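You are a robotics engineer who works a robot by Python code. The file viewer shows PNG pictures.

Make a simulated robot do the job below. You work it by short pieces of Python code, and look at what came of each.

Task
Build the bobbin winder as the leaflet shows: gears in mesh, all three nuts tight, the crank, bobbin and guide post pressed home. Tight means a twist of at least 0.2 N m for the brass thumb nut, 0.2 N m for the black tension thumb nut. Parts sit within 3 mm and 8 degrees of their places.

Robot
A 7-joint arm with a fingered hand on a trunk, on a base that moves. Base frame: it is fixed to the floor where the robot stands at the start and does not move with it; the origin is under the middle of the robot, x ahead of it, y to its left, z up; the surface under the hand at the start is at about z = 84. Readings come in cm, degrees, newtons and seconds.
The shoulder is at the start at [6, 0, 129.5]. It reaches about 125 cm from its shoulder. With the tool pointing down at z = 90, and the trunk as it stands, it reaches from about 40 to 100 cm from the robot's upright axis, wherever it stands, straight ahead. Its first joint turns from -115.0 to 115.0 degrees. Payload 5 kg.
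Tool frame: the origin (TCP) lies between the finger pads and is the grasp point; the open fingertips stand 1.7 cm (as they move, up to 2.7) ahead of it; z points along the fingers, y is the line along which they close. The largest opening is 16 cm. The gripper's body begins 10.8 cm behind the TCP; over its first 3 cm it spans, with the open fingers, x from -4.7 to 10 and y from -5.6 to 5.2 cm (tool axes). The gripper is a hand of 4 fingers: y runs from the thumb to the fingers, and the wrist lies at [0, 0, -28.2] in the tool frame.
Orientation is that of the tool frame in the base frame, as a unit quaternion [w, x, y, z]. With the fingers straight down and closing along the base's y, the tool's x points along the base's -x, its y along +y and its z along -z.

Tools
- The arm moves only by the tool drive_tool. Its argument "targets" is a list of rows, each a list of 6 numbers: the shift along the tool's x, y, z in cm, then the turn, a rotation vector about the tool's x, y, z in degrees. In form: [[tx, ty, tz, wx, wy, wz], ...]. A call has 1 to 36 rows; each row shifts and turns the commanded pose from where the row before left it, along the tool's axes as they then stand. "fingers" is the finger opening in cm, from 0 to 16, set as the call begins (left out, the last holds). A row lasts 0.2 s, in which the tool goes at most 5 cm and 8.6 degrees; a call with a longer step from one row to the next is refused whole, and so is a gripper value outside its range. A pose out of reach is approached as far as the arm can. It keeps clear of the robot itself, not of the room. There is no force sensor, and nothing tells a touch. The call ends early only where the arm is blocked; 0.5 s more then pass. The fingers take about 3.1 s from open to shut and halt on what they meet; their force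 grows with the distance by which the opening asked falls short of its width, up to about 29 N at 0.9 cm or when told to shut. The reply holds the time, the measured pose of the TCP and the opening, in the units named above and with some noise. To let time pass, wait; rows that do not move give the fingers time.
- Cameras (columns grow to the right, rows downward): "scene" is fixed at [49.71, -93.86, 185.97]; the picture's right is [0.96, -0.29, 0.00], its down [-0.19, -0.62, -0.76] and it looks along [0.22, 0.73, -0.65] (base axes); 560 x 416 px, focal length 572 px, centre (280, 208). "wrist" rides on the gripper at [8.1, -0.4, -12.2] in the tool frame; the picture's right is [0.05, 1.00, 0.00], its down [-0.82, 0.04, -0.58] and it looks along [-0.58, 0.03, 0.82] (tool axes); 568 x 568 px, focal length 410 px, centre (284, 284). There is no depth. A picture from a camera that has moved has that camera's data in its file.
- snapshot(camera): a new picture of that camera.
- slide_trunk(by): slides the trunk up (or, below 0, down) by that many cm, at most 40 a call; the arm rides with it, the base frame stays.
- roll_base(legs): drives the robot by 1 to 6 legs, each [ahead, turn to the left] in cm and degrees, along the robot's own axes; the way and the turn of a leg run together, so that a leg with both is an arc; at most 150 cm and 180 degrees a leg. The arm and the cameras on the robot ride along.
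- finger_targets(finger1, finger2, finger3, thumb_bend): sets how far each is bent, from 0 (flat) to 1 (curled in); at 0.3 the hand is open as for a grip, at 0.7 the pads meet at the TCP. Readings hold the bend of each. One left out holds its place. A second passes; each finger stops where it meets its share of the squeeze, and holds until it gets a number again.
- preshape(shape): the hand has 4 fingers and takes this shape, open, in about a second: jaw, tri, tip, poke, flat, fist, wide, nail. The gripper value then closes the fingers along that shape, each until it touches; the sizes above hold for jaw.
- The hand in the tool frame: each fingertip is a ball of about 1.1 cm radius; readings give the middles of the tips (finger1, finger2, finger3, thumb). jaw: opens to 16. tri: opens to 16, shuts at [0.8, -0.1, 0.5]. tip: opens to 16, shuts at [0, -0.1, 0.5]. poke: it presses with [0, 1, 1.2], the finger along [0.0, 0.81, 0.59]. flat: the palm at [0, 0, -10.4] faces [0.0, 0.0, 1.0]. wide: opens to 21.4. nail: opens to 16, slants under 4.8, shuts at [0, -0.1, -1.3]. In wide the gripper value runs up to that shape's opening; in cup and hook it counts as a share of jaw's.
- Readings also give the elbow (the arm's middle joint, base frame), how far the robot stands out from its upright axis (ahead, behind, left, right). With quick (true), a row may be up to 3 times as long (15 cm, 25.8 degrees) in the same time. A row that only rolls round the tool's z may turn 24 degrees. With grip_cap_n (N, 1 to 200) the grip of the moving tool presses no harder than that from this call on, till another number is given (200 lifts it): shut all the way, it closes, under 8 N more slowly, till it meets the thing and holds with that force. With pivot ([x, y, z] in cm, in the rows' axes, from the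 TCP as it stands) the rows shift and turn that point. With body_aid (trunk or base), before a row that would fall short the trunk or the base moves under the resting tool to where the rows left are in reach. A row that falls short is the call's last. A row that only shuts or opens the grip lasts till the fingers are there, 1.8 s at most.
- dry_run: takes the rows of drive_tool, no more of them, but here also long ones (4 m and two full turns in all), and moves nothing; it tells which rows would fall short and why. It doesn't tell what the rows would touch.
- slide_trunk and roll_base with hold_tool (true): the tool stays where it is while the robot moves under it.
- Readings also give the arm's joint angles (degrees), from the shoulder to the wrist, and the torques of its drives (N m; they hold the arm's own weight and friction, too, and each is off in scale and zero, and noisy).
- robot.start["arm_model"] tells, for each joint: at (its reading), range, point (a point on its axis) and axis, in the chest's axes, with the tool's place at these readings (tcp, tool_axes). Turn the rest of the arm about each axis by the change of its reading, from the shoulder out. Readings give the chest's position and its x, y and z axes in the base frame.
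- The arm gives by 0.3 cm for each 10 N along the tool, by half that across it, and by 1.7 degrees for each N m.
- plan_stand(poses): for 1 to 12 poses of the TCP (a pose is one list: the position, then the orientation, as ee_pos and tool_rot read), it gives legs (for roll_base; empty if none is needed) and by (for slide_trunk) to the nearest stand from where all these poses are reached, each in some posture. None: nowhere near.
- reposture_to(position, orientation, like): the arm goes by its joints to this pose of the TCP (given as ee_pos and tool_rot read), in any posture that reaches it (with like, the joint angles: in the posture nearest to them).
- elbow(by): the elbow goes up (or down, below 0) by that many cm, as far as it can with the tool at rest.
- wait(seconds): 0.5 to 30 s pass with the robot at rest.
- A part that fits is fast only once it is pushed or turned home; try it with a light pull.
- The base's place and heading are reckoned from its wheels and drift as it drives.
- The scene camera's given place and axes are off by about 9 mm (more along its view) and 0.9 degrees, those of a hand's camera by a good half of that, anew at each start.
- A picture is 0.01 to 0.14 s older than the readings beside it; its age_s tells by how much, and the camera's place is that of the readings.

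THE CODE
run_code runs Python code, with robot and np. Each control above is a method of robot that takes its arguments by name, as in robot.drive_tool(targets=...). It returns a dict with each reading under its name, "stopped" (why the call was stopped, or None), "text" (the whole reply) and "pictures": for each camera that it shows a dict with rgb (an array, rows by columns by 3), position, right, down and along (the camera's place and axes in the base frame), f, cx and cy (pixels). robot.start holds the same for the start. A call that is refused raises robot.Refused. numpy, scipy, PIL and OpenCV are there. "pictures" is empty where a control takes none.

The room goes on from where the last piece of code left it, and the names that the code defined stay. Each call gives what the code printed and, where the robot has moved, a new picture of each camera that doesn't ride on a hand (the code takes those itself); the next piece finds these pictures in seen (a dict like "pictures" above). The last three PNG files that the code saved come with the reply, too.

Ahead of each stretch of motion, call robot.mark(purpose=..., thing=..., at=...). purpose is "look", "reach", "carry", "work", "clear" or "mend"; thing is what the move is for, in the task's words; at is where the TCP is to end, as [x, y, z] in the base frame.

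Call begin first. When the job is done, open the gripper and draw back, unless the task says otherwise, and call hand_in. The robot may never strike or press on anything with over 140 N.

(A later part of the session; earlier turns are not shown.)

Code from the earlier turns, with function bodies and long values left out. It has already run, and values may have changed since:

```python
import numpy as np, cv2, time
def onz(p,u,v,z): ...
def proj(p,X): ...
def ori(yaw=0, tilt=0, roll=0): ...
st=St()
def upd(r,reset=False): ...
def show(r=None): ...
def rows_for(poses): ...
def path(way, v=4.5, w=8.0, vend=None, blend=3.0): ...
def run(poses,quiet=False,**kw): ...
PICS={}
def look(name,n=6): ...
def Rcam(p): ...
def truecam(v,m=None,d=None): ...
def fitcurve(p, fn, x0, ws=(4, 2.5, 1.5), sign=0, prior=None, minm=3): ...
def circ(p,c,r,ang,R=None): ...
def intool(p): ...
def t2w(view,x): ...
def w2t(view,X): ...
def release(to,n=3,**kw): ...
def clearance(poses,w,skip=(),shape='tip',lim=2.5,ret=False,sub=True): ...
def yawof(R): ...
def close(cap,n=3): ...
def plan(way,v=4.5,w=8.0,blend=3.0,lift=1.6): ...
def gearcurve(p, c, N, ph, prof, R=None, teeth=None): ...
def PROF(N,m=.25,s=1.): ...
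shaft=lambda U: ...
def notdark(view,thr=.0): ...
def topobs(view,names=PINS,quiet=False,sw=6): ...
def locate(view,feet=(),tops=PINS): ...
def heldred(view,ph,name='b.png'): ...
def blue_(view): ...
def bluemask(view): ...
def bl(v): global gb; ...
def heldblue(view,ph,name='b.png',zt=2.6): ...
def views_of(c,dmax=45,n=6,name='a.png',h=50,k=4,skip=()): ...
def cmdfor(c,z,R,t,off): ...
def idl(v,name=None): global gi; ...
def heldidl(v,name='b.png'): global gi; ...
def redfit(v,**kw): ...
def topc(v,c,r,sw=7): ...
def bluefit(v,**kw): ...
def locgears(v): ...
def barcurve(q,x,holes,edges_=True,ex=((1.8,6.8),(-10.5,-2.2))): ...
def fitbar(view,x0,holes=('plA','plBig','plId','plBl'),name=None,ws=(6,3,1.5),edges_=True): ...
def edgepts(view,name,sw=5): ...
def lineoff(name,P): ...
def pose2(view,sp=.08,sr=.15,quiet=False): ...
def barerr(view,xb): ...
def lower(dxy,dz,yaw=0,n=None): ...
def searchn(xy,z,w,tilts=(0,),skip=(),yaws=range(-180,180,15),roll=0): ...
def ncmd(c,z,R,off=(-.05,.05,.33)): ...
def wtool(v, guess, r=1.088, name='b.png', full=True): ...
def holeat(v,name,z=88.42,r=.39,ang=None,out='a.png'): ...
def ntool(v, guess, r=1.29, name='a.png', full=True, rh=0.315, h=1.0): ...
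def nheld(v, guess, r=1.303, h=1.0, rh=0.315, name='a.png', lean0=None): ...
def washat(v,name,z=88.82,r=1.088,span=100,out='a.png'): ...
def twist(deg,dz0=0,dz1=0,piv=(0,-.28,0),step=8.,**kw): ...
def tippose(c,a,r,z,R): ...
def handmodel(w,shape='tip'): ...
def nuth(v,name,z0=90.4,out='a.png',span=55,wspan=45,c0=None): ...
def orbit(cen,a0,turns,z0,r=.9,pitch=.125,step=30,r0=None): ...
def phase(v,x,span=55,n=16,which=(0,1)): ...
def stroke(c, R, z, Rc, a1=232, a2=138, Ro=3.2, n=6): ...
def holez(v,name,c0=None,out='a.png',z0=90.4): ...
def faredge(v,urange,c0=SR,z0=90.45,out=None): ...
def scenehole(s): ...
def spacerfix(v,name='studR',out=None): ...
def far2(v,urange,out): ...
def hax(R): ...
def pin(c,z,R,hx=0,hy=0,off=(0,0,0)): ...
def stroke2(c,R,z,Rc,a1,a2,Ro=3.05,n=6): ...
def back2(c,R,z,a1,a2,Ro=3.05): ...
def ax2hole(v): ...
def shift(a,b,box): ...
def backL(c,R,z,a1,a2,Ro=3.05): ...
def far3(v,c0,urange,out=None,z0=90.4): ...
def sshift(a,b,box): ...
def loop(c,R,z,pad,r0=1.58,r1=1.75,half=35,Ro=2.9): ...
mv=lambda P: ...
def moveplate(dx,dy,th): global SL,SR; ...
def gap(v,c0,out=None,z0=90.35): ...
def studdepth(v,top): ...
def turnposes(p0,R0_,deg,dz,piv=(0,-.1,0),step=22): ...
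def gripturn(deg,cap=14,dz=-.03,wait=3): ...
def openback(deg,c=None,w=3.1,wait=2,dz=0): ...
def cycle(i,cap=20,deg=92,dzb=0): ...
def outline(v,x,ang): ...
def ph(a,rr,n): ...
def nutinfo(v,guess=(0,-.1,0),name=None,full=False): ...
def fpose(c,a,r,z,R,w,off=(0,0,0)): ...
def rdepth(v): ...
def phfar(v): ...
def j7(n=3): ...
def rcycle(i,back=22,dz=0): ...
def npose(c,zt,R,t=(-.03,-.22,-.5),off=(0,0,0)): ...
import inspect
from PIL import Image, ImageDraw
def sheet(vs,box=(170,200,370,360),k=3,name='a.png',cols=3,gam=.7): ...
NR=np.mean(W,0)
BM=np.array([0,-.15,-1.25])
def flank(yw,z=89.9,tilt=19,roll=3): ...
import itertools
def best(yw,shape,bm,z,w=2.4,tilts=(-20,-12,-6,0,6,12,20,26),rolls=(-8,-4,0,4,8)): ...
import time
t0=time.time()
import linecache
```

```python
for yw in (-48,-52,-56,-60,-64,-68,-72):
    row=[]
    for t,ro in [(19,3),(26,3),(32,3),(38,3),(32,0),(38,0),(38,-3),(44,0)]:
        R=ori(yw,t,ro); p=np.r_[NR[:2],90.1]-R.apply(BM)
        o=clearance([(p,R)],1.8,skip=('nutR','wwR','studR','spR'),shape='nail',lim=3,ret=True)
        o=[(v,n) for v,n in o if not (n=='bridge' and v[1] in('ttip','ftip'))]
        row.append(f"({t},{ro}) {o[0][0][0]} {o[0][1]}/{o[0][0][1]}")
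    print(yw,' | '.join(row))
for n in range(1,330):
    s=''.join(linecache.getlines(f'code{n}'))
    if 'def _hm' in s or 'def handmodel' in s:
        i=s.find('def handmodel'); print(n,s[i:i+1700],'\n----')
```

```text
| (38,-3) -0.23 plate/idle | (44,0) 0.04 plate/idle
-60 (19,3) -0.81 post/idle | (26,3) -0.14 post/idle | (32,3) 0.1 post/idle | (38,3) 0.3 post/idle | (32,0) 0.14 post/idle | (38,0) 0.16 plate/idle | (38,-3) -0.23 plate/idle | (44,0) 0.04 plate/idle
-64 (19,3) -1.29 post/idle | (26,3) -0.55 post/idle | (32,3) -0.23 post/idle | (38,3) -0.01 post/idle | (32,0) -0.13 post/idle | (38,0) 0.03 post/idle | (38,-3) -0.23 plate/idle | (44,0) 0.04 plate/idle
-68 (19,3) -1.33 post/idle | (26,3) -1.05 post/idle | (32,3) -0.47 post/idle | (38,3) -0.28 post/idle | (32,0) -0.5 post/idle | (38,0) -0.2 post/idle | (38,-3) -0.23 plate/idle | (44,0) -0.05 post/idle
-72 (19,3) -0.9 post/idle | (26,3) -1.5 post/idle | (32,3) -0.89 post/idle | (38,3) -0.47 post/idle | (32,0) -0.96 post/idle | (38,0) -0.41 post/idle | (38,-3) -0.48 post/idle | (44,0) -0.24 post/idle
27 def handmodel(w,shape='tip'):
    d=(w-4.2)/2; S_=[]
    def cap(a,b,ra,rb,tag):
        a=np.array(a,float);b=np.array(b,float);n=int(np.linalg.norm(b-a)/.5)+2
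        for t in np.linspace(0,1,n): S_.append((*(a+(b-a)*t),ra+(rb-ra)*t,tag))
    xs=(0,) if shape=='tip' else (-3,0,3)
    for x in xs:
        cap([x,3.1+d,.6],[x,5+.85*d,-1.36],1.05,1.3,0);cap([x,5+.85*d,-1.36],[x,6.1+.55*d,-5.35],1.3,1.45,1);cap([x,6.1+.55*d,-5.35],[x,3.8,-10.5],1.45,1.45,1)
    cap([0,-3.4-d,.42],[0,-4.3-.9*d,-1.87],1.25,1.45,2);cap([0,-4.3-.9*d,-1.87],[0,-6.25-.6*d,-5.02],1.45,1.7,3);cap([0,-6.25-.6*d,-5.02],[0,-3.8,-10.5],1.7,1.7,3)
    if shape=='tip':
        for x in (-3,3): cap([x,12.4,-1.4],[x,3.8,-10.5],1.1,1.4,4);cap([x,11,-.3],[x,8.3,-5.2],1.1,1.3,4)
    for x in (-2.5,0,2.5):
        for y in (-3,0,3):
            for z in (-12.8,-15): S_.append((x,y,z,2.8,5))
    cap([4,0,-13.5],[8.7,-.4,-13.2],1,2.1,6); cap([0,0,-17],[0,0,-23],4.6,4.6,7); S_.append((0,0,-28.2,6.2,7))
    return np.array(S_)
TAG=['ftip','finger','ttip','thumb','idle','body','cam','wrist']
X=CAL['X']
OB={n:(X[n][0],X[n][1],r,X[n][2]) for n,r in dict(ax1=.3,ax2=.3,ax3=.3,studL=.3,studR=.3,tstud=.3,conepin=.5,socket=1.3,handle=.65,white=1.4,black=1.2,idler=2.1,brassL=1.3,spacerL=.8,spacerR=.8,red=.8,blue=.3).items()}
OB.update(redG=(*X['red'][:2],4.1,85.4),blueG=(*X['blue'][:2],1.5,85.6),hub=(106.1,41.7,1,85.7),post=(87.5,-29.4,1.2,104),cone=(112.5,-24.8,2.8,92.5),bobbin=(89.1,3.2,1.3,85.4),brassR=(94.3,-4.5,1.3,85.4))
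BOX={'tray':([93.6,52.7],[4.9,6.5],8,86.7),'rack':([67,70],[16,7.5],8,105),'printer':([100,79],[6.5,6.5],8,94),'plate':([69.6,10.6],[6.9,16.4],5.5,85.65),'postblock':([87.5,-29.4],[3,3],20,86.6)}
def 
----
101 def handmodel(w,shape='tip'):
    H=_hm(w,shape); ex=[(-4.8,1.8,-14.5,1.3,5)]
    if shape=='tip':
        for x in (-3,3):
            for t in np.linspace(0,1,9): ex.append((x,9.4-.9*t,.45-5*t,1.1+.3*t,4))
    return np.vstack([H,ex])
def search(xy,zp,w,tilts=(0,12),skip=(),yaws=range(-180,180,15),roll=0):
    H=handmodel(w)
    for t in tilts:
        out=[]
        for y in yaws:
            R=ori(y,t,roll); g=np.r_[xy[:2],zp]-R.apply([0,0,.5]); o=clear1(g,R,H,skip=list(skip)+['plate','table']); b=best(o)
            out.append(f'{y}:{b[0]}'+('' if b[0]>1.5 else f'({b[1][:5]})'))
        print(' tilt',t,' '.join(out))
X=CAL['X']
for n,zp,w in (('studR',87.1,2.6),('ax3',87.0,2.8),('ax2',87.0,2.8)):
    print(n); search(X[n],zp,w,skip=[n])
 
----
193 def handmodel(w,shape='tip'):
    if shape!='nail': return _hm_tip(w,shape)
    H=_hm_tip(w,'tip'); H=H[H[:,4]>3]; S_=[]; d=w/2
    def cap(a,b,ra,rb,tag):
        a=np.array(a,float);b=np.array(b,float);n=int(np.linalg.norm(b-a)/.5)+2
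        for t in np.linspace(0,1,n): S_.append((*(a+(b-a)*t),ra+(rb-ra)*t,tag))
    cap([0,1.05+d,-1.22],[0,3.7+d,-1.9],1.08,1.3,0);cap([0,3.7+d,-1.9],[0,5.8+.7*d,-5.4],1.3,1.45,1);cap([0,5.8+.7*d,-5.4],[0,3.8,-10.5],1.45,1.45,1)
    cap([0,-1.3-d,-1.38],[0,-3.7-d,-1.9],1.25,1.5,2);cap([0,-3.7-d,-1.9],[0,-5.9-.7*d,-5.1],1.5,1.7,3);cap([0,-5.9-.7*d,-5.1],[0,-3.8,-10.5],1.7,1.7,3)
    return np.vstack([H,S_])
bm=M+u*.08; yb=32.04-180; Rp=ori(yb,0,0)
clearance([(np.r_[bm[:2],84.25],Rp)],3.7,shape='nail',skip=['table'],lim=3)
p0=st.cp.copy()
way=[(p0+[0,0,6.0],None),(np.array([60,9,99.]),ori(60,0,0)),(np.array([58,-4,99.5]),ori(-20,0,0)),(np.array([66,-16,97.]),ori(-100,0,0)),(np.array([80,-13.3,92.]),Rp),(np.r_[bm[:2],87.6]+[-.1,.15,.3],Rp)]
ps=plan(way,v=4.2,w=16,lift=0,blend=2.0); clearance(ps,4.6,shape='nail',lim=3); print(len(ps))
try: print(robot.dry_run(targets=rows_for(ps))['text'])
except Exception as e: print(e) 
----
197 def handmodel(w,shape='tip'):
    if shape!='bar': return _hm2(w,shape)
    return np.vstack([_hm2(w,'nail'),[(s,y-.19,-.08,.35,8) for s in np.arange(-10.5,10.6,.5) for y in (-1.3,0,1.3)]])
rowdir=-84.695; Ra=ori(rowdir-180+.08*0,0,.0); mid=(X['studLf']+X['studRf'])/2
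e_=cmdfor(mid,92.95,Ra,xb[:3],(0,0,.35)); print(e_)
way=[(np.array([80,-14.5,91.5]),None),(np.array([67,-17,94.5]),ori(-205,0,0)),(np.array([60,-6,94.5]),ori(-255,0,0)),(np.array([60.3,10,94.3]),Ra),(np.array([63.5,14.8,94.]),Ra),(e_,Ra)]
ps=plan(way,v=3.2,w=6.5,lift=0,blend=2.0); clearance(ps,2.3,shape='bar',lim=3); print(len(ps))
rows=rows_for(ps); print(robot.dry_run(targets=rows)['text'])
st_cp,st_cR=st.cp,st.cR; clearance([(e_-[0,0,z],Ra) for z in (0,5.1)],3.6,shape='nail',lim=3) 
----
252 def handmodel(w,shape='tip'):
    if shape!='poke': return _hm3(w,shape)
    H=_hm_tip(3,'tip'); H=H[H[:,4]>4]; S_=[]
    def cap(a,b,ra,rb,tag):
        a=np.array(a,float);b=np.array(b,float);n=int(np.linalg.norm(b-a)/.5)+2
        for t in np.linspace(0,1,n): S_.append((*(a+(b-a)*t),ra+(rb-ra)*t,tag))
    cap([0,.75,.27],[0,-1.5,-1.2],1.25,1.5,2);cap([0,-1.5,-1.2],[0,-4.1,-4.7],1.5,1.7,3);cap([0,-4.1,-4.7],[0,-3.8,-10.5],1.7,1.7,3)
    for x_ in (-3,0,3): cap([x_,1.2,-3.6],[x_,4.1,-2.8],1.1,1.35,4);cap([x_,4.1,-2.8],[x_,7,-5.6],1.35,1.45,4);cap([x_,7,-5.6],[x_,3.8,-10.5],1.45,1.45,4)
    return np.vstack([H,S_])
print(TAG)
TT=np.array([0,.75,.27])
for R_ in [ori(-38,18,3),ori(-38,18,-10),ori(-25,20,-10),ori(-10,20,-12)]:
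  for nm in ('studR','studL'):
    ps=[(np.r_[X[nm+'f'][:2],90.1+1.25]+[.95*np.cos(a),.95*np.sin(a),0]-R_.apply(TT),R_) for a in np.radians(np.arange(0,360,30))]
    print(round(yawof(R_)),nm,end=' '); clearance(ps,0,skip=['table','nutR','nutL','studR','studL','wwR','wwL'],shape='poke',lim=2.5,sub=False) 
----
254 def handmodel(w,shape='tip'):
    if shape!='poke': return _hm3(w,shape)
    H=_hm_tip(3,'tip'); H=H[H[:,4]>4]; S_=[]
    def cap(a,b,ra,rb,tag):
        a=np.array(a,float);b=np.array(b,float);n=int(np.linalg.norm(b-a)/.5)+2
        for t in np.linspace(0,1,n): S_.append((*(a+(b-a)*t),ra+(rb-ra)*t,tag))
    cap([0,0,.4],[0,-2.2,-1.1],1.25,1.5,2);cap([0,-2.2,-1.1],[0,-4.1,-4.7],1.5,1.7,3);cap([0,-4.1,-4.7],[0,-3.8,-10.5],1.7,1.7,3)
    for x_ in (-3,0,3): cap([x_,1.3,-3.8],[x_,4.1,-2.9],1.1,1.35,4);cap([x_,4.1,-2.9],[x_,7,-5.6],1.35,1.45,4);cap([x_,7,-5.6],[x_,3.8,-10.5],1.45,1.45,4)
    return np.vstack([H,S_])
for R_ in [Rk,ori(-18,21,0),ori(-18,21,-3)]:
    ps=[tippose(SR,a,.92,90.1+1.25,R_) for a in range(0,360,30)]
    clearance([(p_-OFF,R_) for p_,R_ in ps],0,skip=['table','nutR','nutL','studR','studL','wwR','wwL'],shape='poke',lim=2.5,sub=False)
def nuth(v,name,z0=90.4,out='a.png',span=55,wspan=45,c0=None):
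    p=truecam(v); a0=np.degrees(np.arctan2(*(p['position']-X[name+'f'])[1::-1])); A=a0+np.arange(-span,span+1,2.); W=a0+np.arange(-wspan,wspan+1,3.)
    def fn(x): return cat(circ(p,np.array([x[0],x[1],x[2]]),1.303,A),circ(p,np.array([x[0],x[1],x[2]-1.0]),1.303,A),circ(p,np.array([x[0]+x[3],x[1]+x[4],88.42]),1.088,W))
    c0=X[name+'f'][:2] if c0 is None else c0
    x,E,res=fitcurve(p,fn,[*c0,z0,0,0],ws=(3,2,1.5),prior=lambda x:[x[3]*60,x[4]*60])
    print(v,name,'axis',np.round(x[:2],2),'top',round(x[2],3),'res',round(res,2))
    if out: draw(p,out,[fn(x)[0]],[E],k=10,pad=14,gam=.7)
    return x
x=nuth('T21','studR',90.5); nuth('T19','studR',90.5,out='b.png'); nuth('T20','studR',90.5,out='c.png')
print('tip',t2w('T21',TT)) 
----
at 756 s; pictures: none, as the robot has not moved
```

```python
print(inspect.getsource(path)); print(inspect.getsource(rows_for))
TM=np.array([0,-.1,.52])
def tipnut(yw,z,tilt,roll=0,off=(0,0,0)):
    R=ori(yw,tilt,roll); return (np.r_[NR[:2],z]-R.apply(TM)+off,R)
for yw in (-215,-222,-230,-238,-246,-254,-262):
    row=[]
    for t,ro in [(-8,0),(-12,0),(-16,0),(-12,-3),(-16,-3),(-20,-3)]:
        o=clearance([tipnut(yw,89.8,t,ro)],2.6 if yw<-225 else 3.3,skip=('nutR','wwR','studR','spR'),shape='tip',lim=3,ret=True)
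        o=[(v,n) for v,n in o if not (n=='bridge' and v[1] in('ttip','ftip'))]
        row.append(f"({t},{ro}) {o[0][0][0]} {o[0][1]}/{o[0][0][1]}")
    print(yw,' | '.join(row))
print(st.r["joints allow a turn about the tool's z of"], robot.start['arm_model'])
```

```text
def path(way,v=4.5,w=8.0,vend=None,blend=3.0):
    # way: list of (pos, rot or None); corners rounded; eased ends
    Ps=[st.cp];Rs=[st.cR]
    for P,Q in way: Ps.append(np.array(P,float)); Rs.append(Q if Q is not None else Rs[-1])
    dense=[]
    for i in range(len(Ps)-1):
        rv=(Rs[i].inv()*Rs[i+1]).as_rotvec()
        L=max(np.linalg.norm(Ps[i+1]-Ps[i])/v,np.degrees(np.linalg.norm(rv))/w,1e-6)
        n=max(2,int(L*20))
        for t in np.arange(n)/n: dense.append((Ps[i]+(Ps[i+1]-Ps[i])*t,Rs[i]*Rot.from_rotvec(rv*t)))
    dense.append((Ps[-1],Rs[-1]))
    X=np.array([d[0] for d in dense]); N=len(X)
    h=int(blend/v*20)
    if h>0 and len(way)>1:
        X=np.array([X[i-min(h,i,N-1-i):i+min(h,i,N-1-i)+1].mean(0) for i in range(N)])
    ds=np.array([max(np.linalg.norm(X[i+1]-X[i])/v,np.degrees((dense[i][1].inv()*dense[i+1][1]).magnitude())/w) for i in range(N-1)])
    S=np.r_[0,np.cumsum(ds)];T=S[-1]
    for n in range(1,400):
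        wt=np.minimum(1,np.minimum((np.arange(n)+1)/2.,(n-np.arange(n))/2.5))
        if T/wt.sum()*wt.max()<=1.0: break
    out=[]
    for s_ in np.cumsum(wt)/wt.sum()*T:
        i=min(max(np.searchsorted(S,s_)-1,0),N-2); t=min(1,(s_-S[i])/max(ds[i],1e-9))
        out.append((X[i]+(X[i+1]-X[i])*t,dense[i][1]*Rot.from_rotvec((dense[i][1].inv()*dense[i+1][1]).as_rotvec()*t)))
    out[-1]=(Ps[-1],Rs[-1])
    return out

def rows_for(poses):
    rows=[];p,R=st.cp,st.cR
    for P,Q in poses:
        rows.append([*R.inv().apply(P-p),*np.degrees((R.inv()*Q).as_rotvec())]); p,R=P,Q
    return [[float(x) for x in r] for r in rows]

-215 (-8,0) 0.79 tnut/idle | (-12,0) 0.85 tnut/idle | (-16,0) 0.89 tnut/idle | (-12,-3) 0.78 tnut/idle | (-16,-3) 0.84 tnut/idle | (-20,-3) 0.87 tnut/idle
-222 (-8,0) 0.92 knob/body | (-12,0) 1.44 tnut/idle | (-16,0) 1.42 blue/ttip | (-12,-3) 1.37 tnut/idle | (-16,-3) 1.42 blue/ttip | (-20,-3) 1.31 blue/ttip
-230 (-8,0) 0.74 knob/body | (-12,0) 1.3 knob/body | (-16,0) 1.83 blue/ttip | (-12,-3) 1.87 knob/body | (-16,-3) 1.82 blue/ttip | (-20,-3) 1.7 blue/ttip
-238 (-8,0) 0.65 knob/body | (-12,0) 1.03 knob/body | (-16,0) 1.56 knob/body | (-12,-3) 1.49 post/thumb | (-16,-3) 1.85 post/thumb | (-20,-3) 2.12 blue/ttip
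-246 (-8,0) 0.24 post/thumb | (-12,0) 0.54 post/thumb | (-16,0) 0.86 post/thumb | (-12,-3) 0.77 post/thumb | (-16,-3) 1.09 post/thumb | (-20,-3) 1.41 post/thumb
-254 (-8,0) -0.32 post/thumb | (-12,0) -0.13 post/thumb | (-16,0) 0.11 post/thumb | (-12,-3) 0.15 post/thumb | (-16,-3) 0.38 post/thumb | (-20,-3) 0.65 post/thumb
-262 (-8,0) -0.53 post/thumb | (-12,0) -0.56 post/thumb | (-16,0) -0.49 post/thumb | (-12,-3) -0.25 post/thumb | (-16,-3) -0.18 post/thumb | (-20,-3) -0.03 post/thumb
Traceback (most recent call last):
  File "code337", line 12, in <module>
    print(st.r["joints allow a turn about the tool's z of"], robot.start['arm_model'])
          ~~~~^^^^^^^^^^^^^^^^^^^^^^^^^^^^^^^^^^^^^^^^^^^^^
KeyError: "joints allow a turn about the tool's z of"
at 756 s; pictures: none, as the robot has not moved
```

```python
sv=(st.cp.copy(),st.cR)
pf,Rf=flank(-48.5,89.85)
A0=[(pf,st.cR)]
st.cp=pf.copy()
wayA=[(pf+[-.3,.1,4.5],ori(-45,19,3)),(np.array([58.5,6.5,97.5]),ori(-62,4,0))]
A=plan(wayA,v=4,w=7,lift=1.2,blend=2.5); clearance(A,3.4,shape='nail',skip=('nutR','wwR','studR'),lim=2.2); clearance(A[-1:],16,shape='tip',lim=4)
st.cp,st.cR=A[-1]
pg,Rg=tipnut(-222,92.3,-17,-2,off=(-.1,.1,.25))
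wayB=[(np.array([56.5,6,98]),ori(-110,0,0)),(np.array([58,5.5,97.5]),ori(-170,-6,0)),(np.array([63,5.5,95.5]),ori(-212,-15,-2)),(pg+[-.5,0,1.2],Rg),(pg,Rg)]
B=plan(wayB,v=3.5,w=8.3,lift=0,blend=2.); 
for i,(a,b) in enumerate([(0,8),(8,14),(14,18),(18,99)]): clearance(B[a:b],[16,8,3.4,3.4][i],shape='tip',lim=2.5)
st.cp,st.cR=sv
print(len(A),len(B))
tw=[tipnut(y,89.8,-18,-3) for y in (-222,-237,-252)]
allp=A0+A[1::2]+[A[-1]]+B[1::2]+[B[-1]]+tw
print(robot.dry_run(targets=rows_for(allp))['text'])
```

```text
clear 8 [('post', 0.77, 'idle', 4), ('bridge', 0.93, 'ttip', 0), ('sleeve', 1.13, 'idle', 0), ('plate', 1.59, 'idle', 0), ('knob', 1.59, 'idle', 3), ('blue', 2.03, 'ftip', 0), ('spR', 2.07, 'ttip', 0), ('tnut', 2.14, 'ttip', 0)]
clear 1 [('post', 3.0, 'idle', 0), ('knob', 3.74, 'idle', 0)]
clear 8 [('post', 2.45, 'idle', 1)]
clear 6 []
clear 4 []
clear 4 [('nutR', 1.62, 'ftip', 3), ('studR', 2.38, 'ftip', 3), ('tnut', 2.4, 'idle', 3), ('blue', 2.44, 'ttip', 3)]
8 22
every row is in reach
fingertips at the last pose, as now bent (base frame): [[59.7, -0.4, 90.2], [66.1, 5.4, 91.4], [58.0, 5.1, 88.3], [69.9, 6.8, 91.6]]
at 756 s; pictures: scene
```

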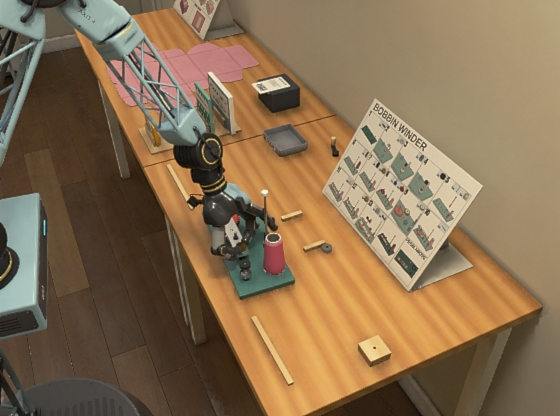

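```python
robot.mark(purpose='reach',thing='right brass thumb nut (pad pinch from the other side)',at=[float(v) for v in pg])
r=run([(pf,st.cR)],fingers=3.3,quiet=True); 
if r['grip_width']<2.9: r=release(3.3,1)
print(r['grip_width'])
wayA=[(pf+[-.5,.2,4.5],ori(-43,19,3)),(np.array([63,7.3,95.8]),ori(-45,12,2)),(np.array([58,7,97.5]),ori(-62,4,0))]
A=plan(wayA,v=4,w=7,lift=1.2,blend=2.5); o=clearance(A,3.4,shape='nail',skip=('nutR','wwR','studR'),lim=2.2,ret=True); print(o)
assert o[0][0][0]>.75
run(A)
upd(robot.preshape(shape='tip'))
B=plan(wayB,v=3.5,w=8.3,lift=0,blend=2.)
run(B,fingers=3.3)
look('U24'); x=nutinfo('U24',w2t('U24',NR),name='a.png',full=True); print(t2w('U24',x), np.round(st.p+st.R.apply(np.array(st.r['fingertips'])),2).tolist())
Image.fromarray(PICS['U24']['rgb'].astype('uint8')).save('b.png')
```

```text
3.43
[((0.79, 'idle', 1), 'post'), ((0.93, 'ttip', 0), 'bridge'), ((1.13, 'idle', 0), 'sleeve'), ((1.59, 'idle', 0), 'plate'), ((1.91, 'idle', 2), 'knob'), ((2.03, 'ftip', 0), 'blue'), ((2.07, 'ttip', 0), 'spR'), ((2.14, 'ttip', 0), 'tnut')]
t 760.1 p [58.04, 6.82, 97.56] cmd-p [-0.04  0.18 -0.06] dR [0.28 0.25 0.06] grip 3.38 stopped None
  j [-16.0, 13.6, -5.0, 133.6, -5.6, 31.6, -12.2] tq [-2.4, -24.72, 1.45, -11.42, -0.04, -0.26, -0.61]
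t 765.9 p [67.63, 5.41, 92.82] cmd-p [-0.17  0.25  0.22] dR [ 0.04 -0.05 -0.24] grip 3.29 stopped None
  j [-46.4, 28.8, -40.1, 129.3, 19.9, 16.9, 124.8] tq [-3.84, -28.48, -4.77, -10.57, -0.35, -0.71, -0.58]
U24 top [-0.5  -0.07  2.27] depth 0.02 phase world 4.1 in hand 5.9 amp 0.014 yaw 138.3
[67.91  5.54 90.66] [[61.23, -5.56, 94.62], [65.99, 3.2, 92.17], [56.92, -1.81, 92.97], [69.67, 7.54, 92.59]]
at 766 s; pictures: scene, a.png, b.png
```

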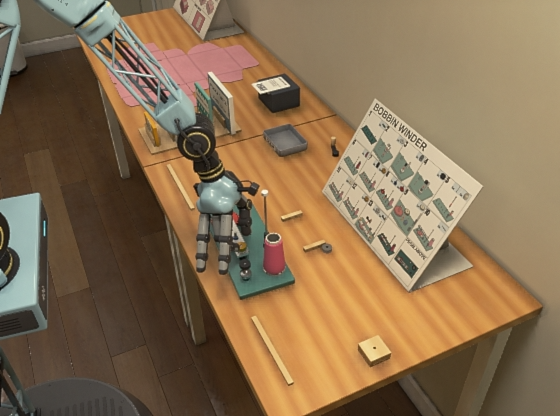

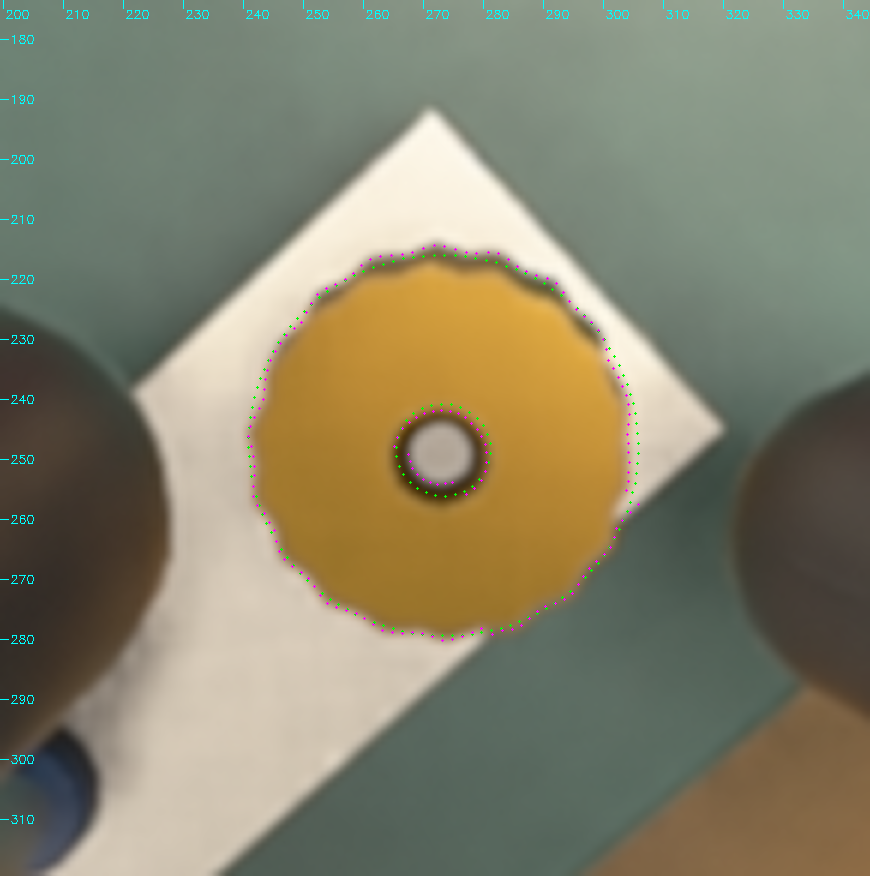

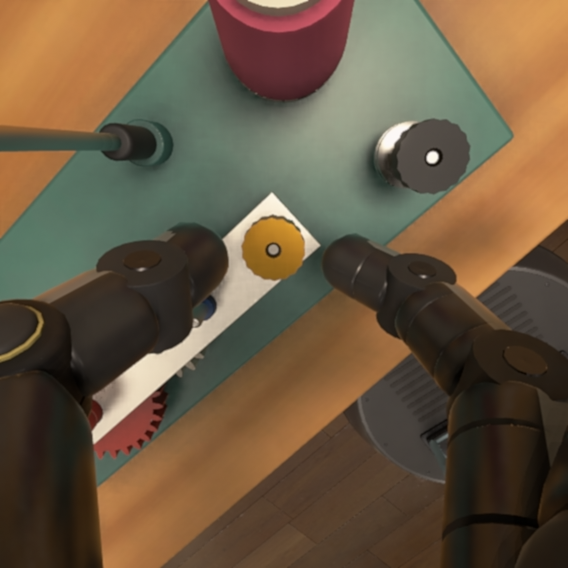

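```python
c=onz(truecam('U24'),272.8,248.7,90.2); print(c)
offn=st.cp-st.p
R=ori(-222,-17,-2); tgt=np.r_[c[:2],89.8]-R.apply(TM)+[offn[0],offn[1],.17]; print(tgt-st.cp)
dd=tgt-st.cp; lower(dd[:2]*.7,dd[2])
look('U25'); print(onz(truecam('U25'),*proj(truecam('U25'),c)[:2],90.2) if 0 else '')
x=nutinfo('U25',w2t('U25',c),name='a.png'); print(t2w('U25',x), np.round(st.p+st.R.apply(np.array(st.r['fingertips'])),2).tolist())
```

```text
[67.84  5.64 90.2 ]
[ 0.02  0.25 -2.58]
t 767.3 p [67.67, 5.83, 90.35] cmd-p [-0.19  0.    0.11] dR [ 0.08  0.06 -0.25] grip 3.29 stopped None
  j [-43.5, 31.0, -36.3, 129.6, 22.1, 13.8, 123.5] tq [-3.37, -30.5, -5.07, -8.63, -0.16, -0.73, -0.62]

U25 top [ 0.53  0.03 -0.26] depth 0.144 phase world 4.8 in hand 6.6 amp 0.014 yaw 138.3
[67.88  5.41 90.83] [[61.26, -5.14, 92.14], [66.04, 3.62, 89.7], [56.96, -1.39, 90.49], [69.71, 7.96, 90.12]]
at 767 s; pictures: scene, a.png
```

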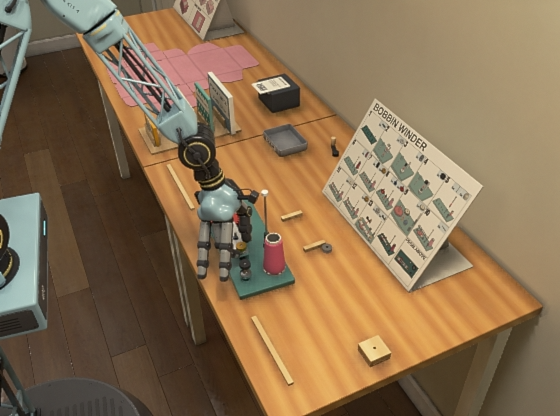

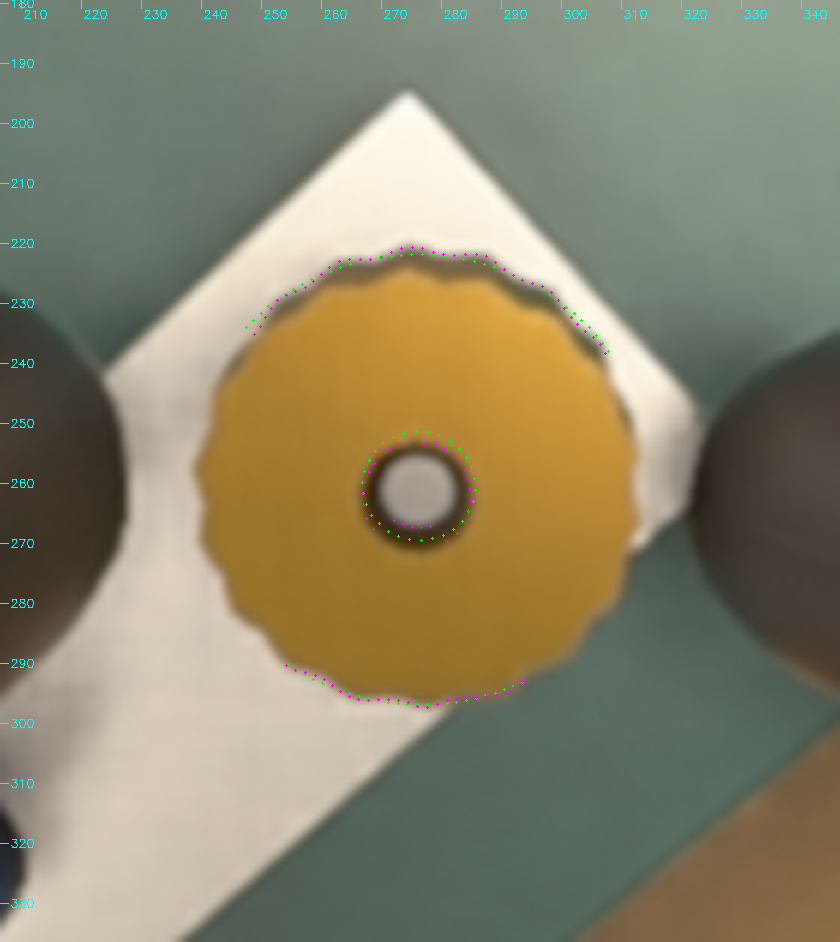

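```python
c=onz(truecam('U25'),276.0,261.6,90.2); print(c, w2t('U25',c), w2t('U25',c-[0,0,.4]))
mid=st.p+st.R.apply(np.array(st.r['fingertips'])[[1,3]].mean(0)+[0,.1,0]); print(mid)
e=np.r_[c[:2],89.8]-mid; print(e)
R1=ori(-222,-18,.5); cm=st.cp+st.cR.apply(TM)+e*[.75,.75,.8]
ps=[(cm-R1.apply(TM),R1)]
run(ps); print(np.round(st.p+st.R.apply(np.array(st.r['fingertips'])),2).tolist())
r=close(29,4); show(); print(np.round(st.p+st.R.apply(np.array(st.r['fingertips'])),2).tolist())
look('U26'); sheet(['U25','U26'],box=(200,190,350,330),k=5,cols=2)
for yw in (-236,-244,-250):
    print(yw,[(n,*v[:2]) for v,n in clearance([tipnut(yw,89.8,-18,.5)],1.8,skip=('nutR','wwR','studR','spR'),shape='tip',lim=1.5,ret=True)])
```

```text
[67.74  5.56 90.2 ] [0.14 0.03 0.29] [0.02 0.04 0.67]
[67.81  5.72 89.91]
[-0.07 -0.15 -0.11]
t 768.1 p [67.54, 5.52, 90.32] cmd-p [-0.11  0.22  0.06] dR [-0.04 -0.05  0.04] grip 3.29 stopped None
  j [-47.7, 33.1, -40.2, 128.8, 21.2, 15.6, 126.3] tq [-2.84, -30.09, -5.83, -8.58, -0.17, -0.62, -0.59]
[[60.97, -5.25, 92.66], [65.86, 3.32, 89.79], [56.71, -1.49, 90.93], [69.61, 7.6, 89.97]]
t 769.9 p [67.57, 5.52, 90.37] cmd-p [-0.14  0.22  0.01] dR [ 0.07 -0.09  0.06] grip 2.09 stopped None
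  j [-47.9, 33.2, -40.4, 128.7, 21.1, 15.8, 126.4] tq [-2.92, -29.39, -6.2, -8.12, -0.42, -0.4, -0.61]
[[61.61, -4.94, 92.24], [66.36, 3.79, 89.85], [57.36, -1.16, 90.4], [69.38, 7.27, 89.97]]
-236 [('bridge', 0.23, 'ttip')]
-244 [('bridge', 0.26, 'ttip'), ('post', 1.3, 'thumb'), ('knob', 1.43, 'body')]
-250 [('bridge', 0.28, 'ttip'), ('post', 0.72, 'thumb'), ('knob', 1.11, 'body')]
at 770 s; pictures: scene, a.png
```

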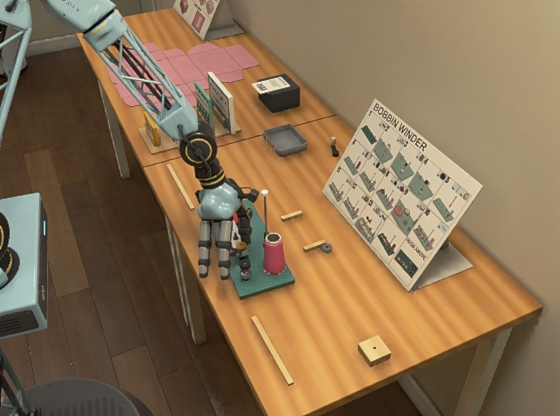

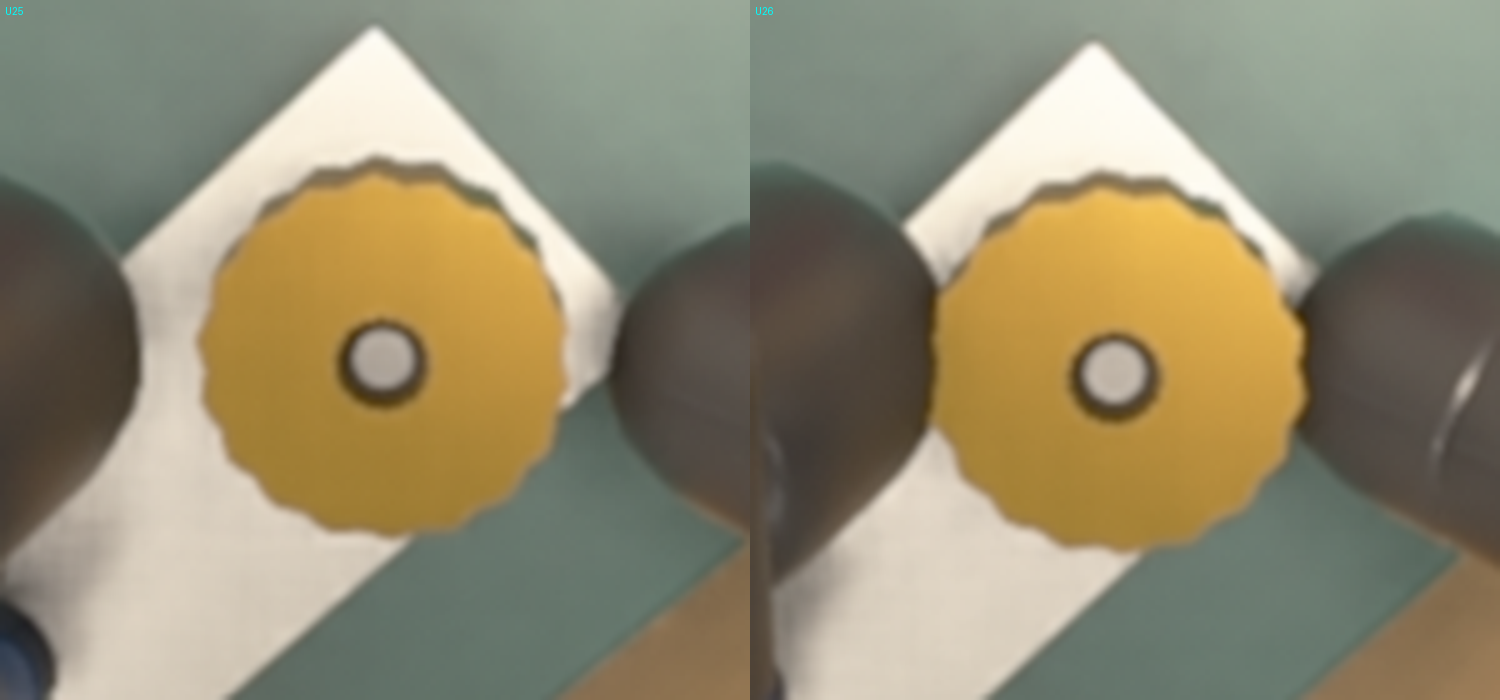

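```python
print(st.r['fingertips'])
p0=st.cp.copy()
r=run([(p0+[0,0,-.05],st.cR),(p0+[0,0,-.1],st.cR),(p0+[0,0,-.14],st.cR),(p0+[0,0,-.14],st.cR)],fingers=0,grip_cap_n=200); print(r['fingertips'],np.round(st.p+st.R.apply(np.array(st.r['fingertips'])),2).tolist())
look('U27'); sheet(['U26','U27'],box=(200,190,350,330),k=5,cols=2)
```

```text
[[3.03, 11.77, -0.86], [0.08, 2.09, 0.6], [-2.95, 11.81, -0.86], [0.04, -2.51, 0.41]]
t 770.8 p [67.56, 5.53, 90.33] cmd-p [-0.13  0.21 -0.09] dR [ 0.13  0.01 -0.06] grip 2.13 stopped None
  j [-48.0, 33.3, -40.5, 128.7, 21.2, 15.7, 126.5] tq [-4.72, -26.86, -3.89, -7.45, -0.22, 0.56, -0.45]
[[2.99, 11.66, -0.95], [-0.03, 2.21, 0.55], [-2.95, 11.81, -0.86], [0.04, -2.51, 0.41]] [[61.65, -4.82, 92.28], [66.18, 3.79, 89.82], [57.36, -1.17, 90.35], [69.36, 7.28, 89.93]]
at 771 s; pictures: scene, a.png
```

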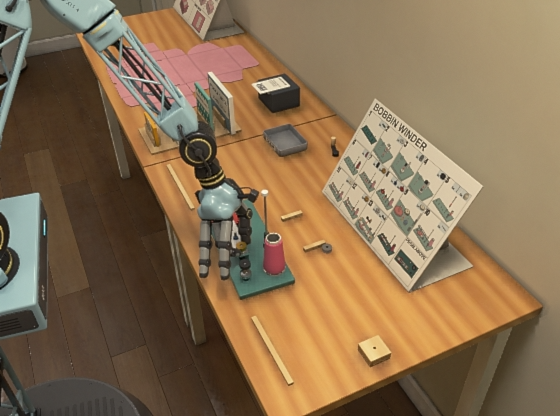

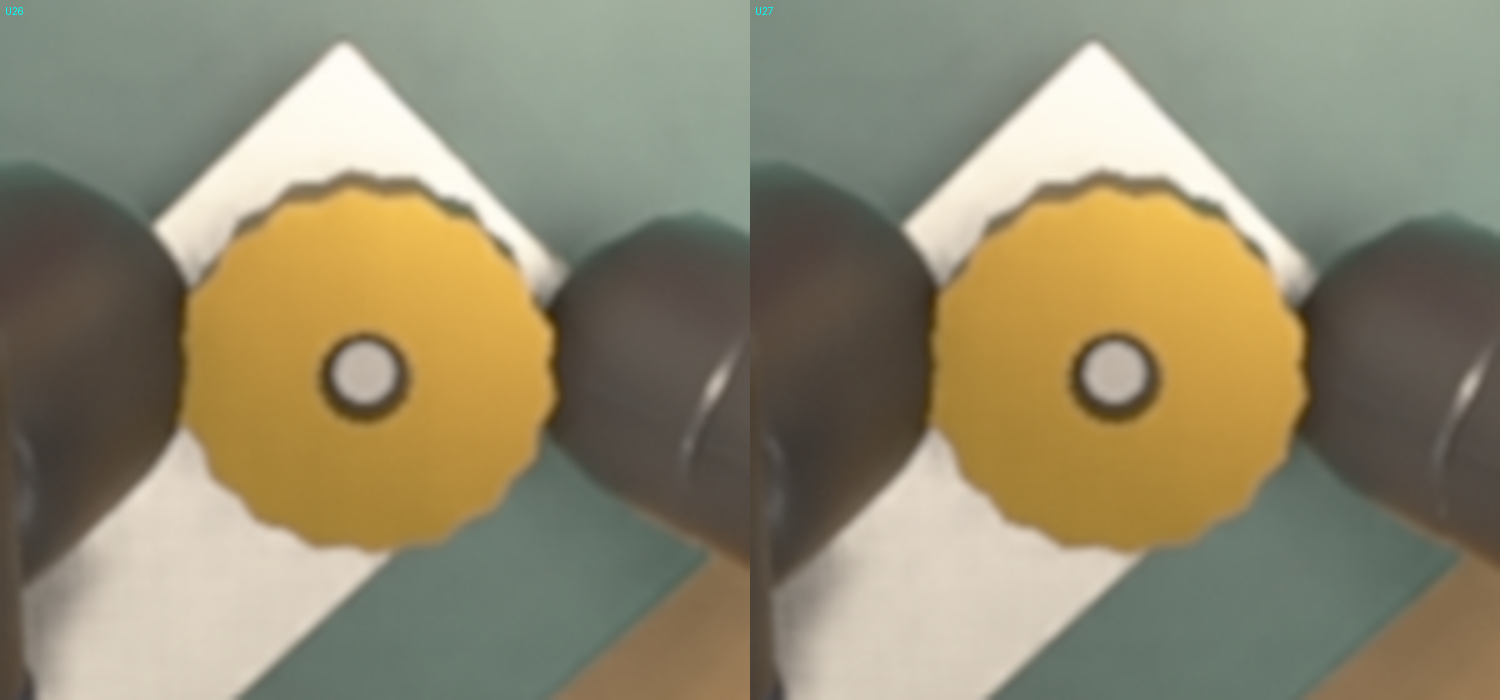

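```python
p0=st.cp.copy()
r=run([(p0+[0,0,.2],st.cR),(p0+[0,0,.36],st.cR)]+[(p0+[0,0,.36],st.cR)]*3,fingers=0,grip_cap_n=29); print(r['fingertips'],np.round(st.p+st.R.apply(np.array(st.r['fingertips'])),2).tolist())
look('U28'); sheet(['U27','U28'],box=(200,190,350,330),k=5,cols=2)
```

```text
t 772.3 p [67.62, 5.57, 90.46] cmd-p [-0.19  0.17  0.14] dR [0.01 0.07 0.07] grip 1.84 stopped None
  j [-48.3, 33.0, -40.7, 128.8, 21.1, 15.9, 126.5] tq [-3.43, -29.98, -5.01, -8.17, -0.2, -0.22, -0.81]
[[3.0, 11.35, -0.6], [0.03, 1.67, 0.52], [-2.97, 11.57, -0.79], [-0.02, -2.26, 0.38]] [[61.97, -4.62, 92.05], [66.64, 4.2, 89.99], [57.57, -0.94, 90.38], [69.21, 7.17, 90.08]]
at 772 s; pictures: scene, a.png
```

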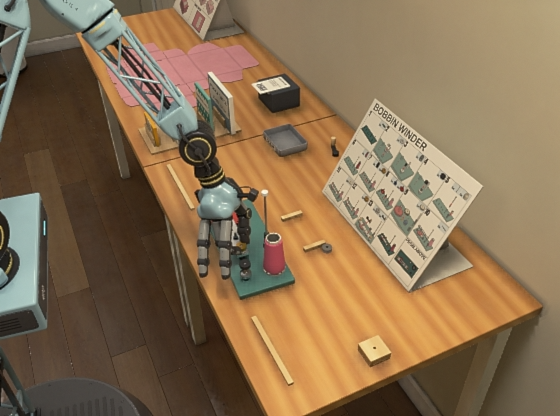

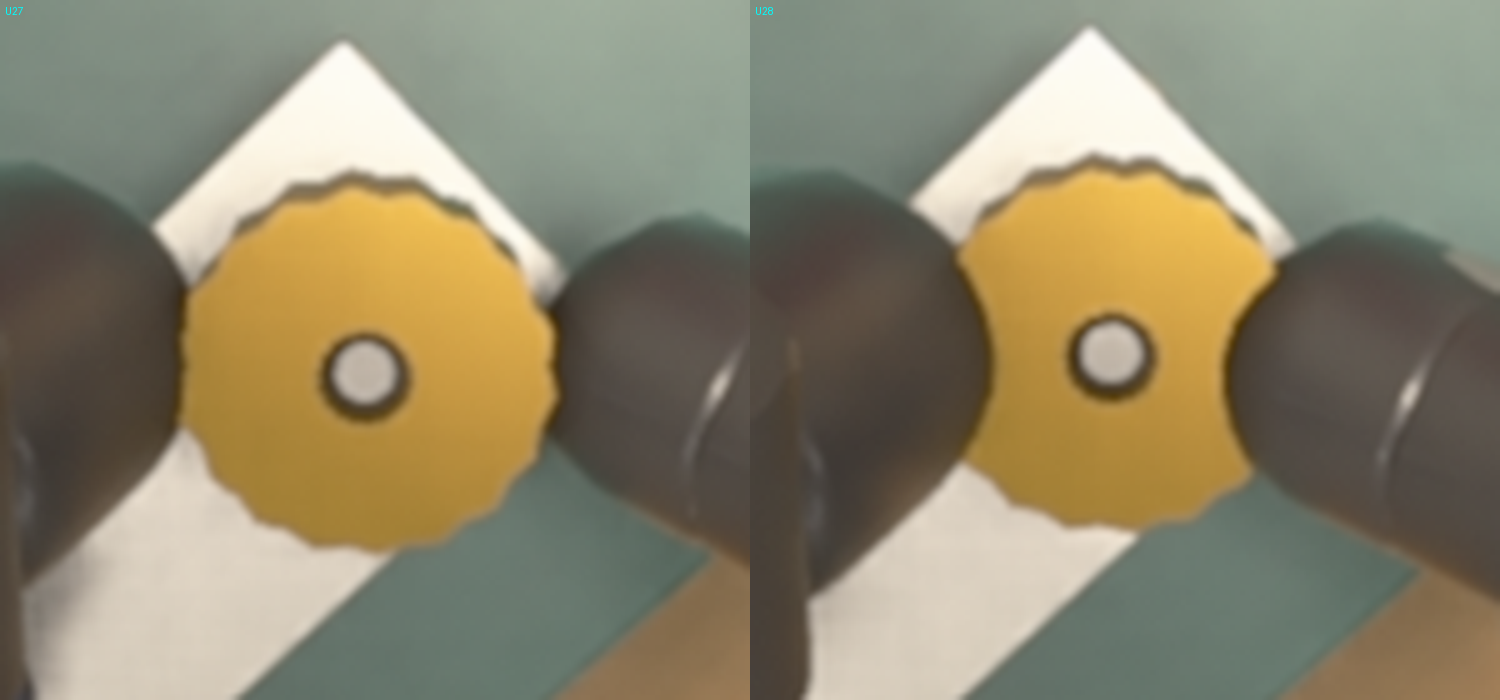

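```python
robot.mark(purpose='work',thing='right brass thumb nut',at=[float(v) for v in st.p])
def phase(v):
    x=w2t(v,np.r_[c[:2],90.2]); q=intool(PICS[v]); Rl=(Rcam(truecam(v))*Rcam(q).inv()).inv()
    z0=x[2]; ang=None; a0=np.degrees(np.arctan2(*Rl.inv().apply([1,0,0])[1::-1]))
    fn=lambda y:circ(q,np.r_[y[:2],z0],1.303,a0+np.r_[180+np.arange(-45,46,2.5),np.arange(-45,46,2.5)],Rl)
    y,E,res=fitcurve(q,fn,x[:2],ws=(4,2.5,2)); x=np.r_[y[:2],z0]
    out=[]
    for A in (np.arange(-48,49,1.),180+np.arange(-48,49,1.)):
        a,rr=outline(v,x,A); k=np.linalg.lstsq(np.c_[np.cos(18*a),np.sin(18*a),np.ones_like(a),np.cos(a),np.sin(a)],rr,rcond=None)[0]
        out.append((round(np.degrees(np.arctan2(k[1],k[0]))/18%20,1),round(np.hypot(k[0],k[1]),3)))
    print(v,'yaw',round(yawof(PICS[v]['tR'])-360,1),'phase',out)
phase('U25'); phase('U28')
r=run(turnposes(st.cp,st.cR,14,0,piv=(0,-.15,.45),step=7.2)); print(r['fingertips']); look('U29'); phase('U29'); m=j7(3)
sheet(['U28','U29'],box=(200,190,350,330),k=5,cols=2)
```

```text
U25 yaw -221.7 phase [(np.float64(5.0), np.float64(0.015)), (np.float64(3.9), np.float64(0.02))]
U28 yaw -222.1 phase [(np.float64(6.3), np.float64(0.013)), (np.float64(7.3), np.float64(0.015))]
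t 773.4 p [67.58, 5.71, 90.41] cmd-p [-0.15  0.08  0.19] dR [-0.24 -0.06 -0.57] grip 1.81 stopped None
  j [-53.6, 37.0, -46.9, 126.1, 25.0, 22.3, 137.2] tq [-3.26, -29.64, -9.09, -7.47, -0.47, -0.23, -0.47]
[[3.01, 10.38, -0.03], [0.03, 1.67, 0.52], [-3.01, 10.48, -0.16], [-0.04, -2.06, 0.42]]
U29 yaw -235.5 phase [(np.float64(3.9), np.float64(0.016)), (np.float64(5.2), np.float64(0.017))]
  J7 [-0.47, -0.5, -0.35] -0.44
at 774 s; pictures: scene, a.png
```

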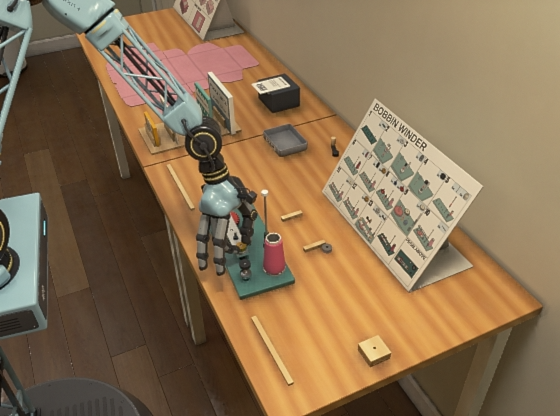

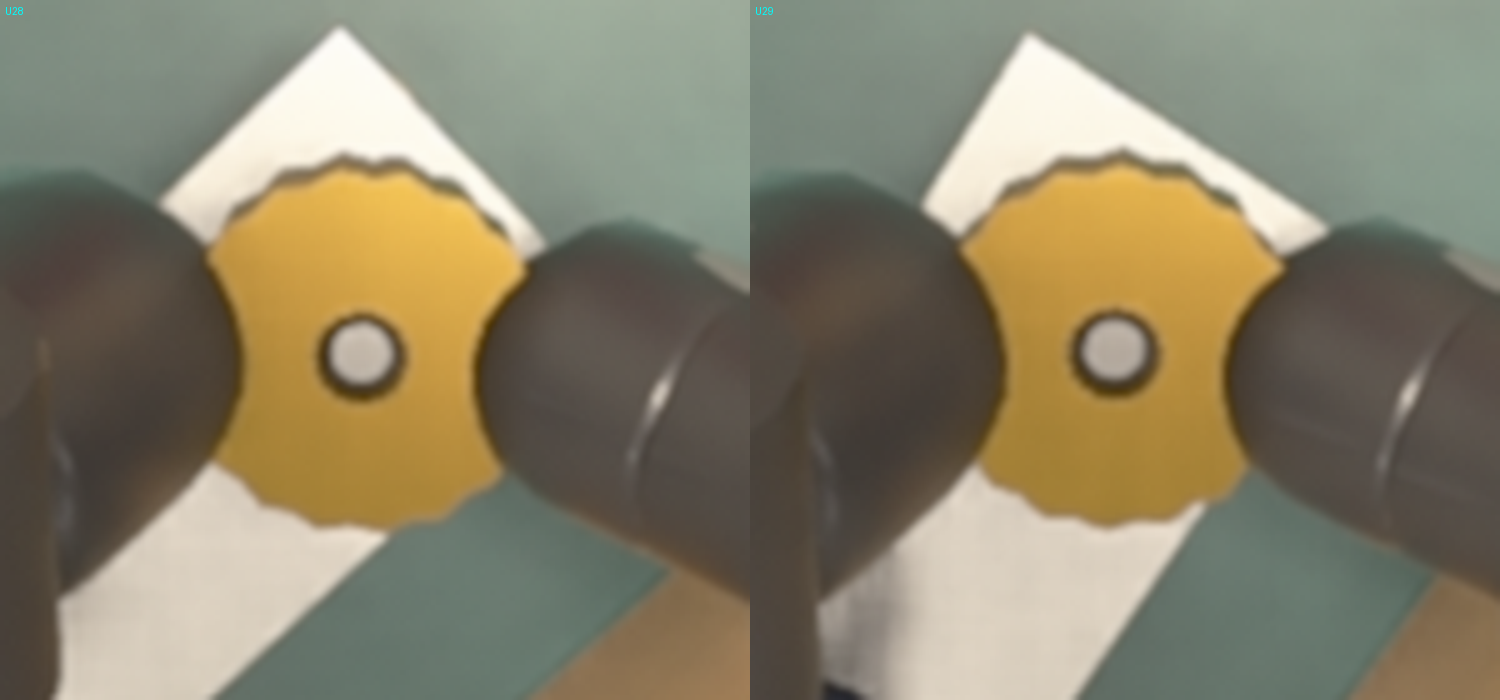

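```python
r=run(turnposes(st.cp,st.cR,14,0,piv=(0,-.15,.45),step=7.2)); print(r['fingertips']); look('U30'); phase('U30'); m=j7(4)
sheet(['U29','U30'],box=(200,190,350,330),k=5,cols=2); Image.fromarray(PICS['U30']['rgb'].astype('uint8')).save('b.png')
```

```text
t 775.4 p [67.64, 5.81, 90.41] cmd-p [-0.19  0.03  0.19] dR [-0.01  0.16 -0.31] grip 1.81 stopped None
  j [-57.4, 41.6, -52.2, 123.1, 28.5, 29.5, 148.6] tq [-3.72, -32.82, -10.67, -8.3, -0.42, -0.28, -0.39]
[[3.05, 9.51, 0.35], [0.03, 1.67, 0.52], [-3.03, 9.51, 0.39], [0.0, -2.01, 0.43]]
U30 yaw -249.7 phase [(np.float64(10.7), np.float64(0.012)), (np.float64(10.6), np.float64(0.021))]
  J7 [-0.39, -0.28, -0.41, -0.31] -0.35
at 777 s; pictures: scene, a.png, b.png
```

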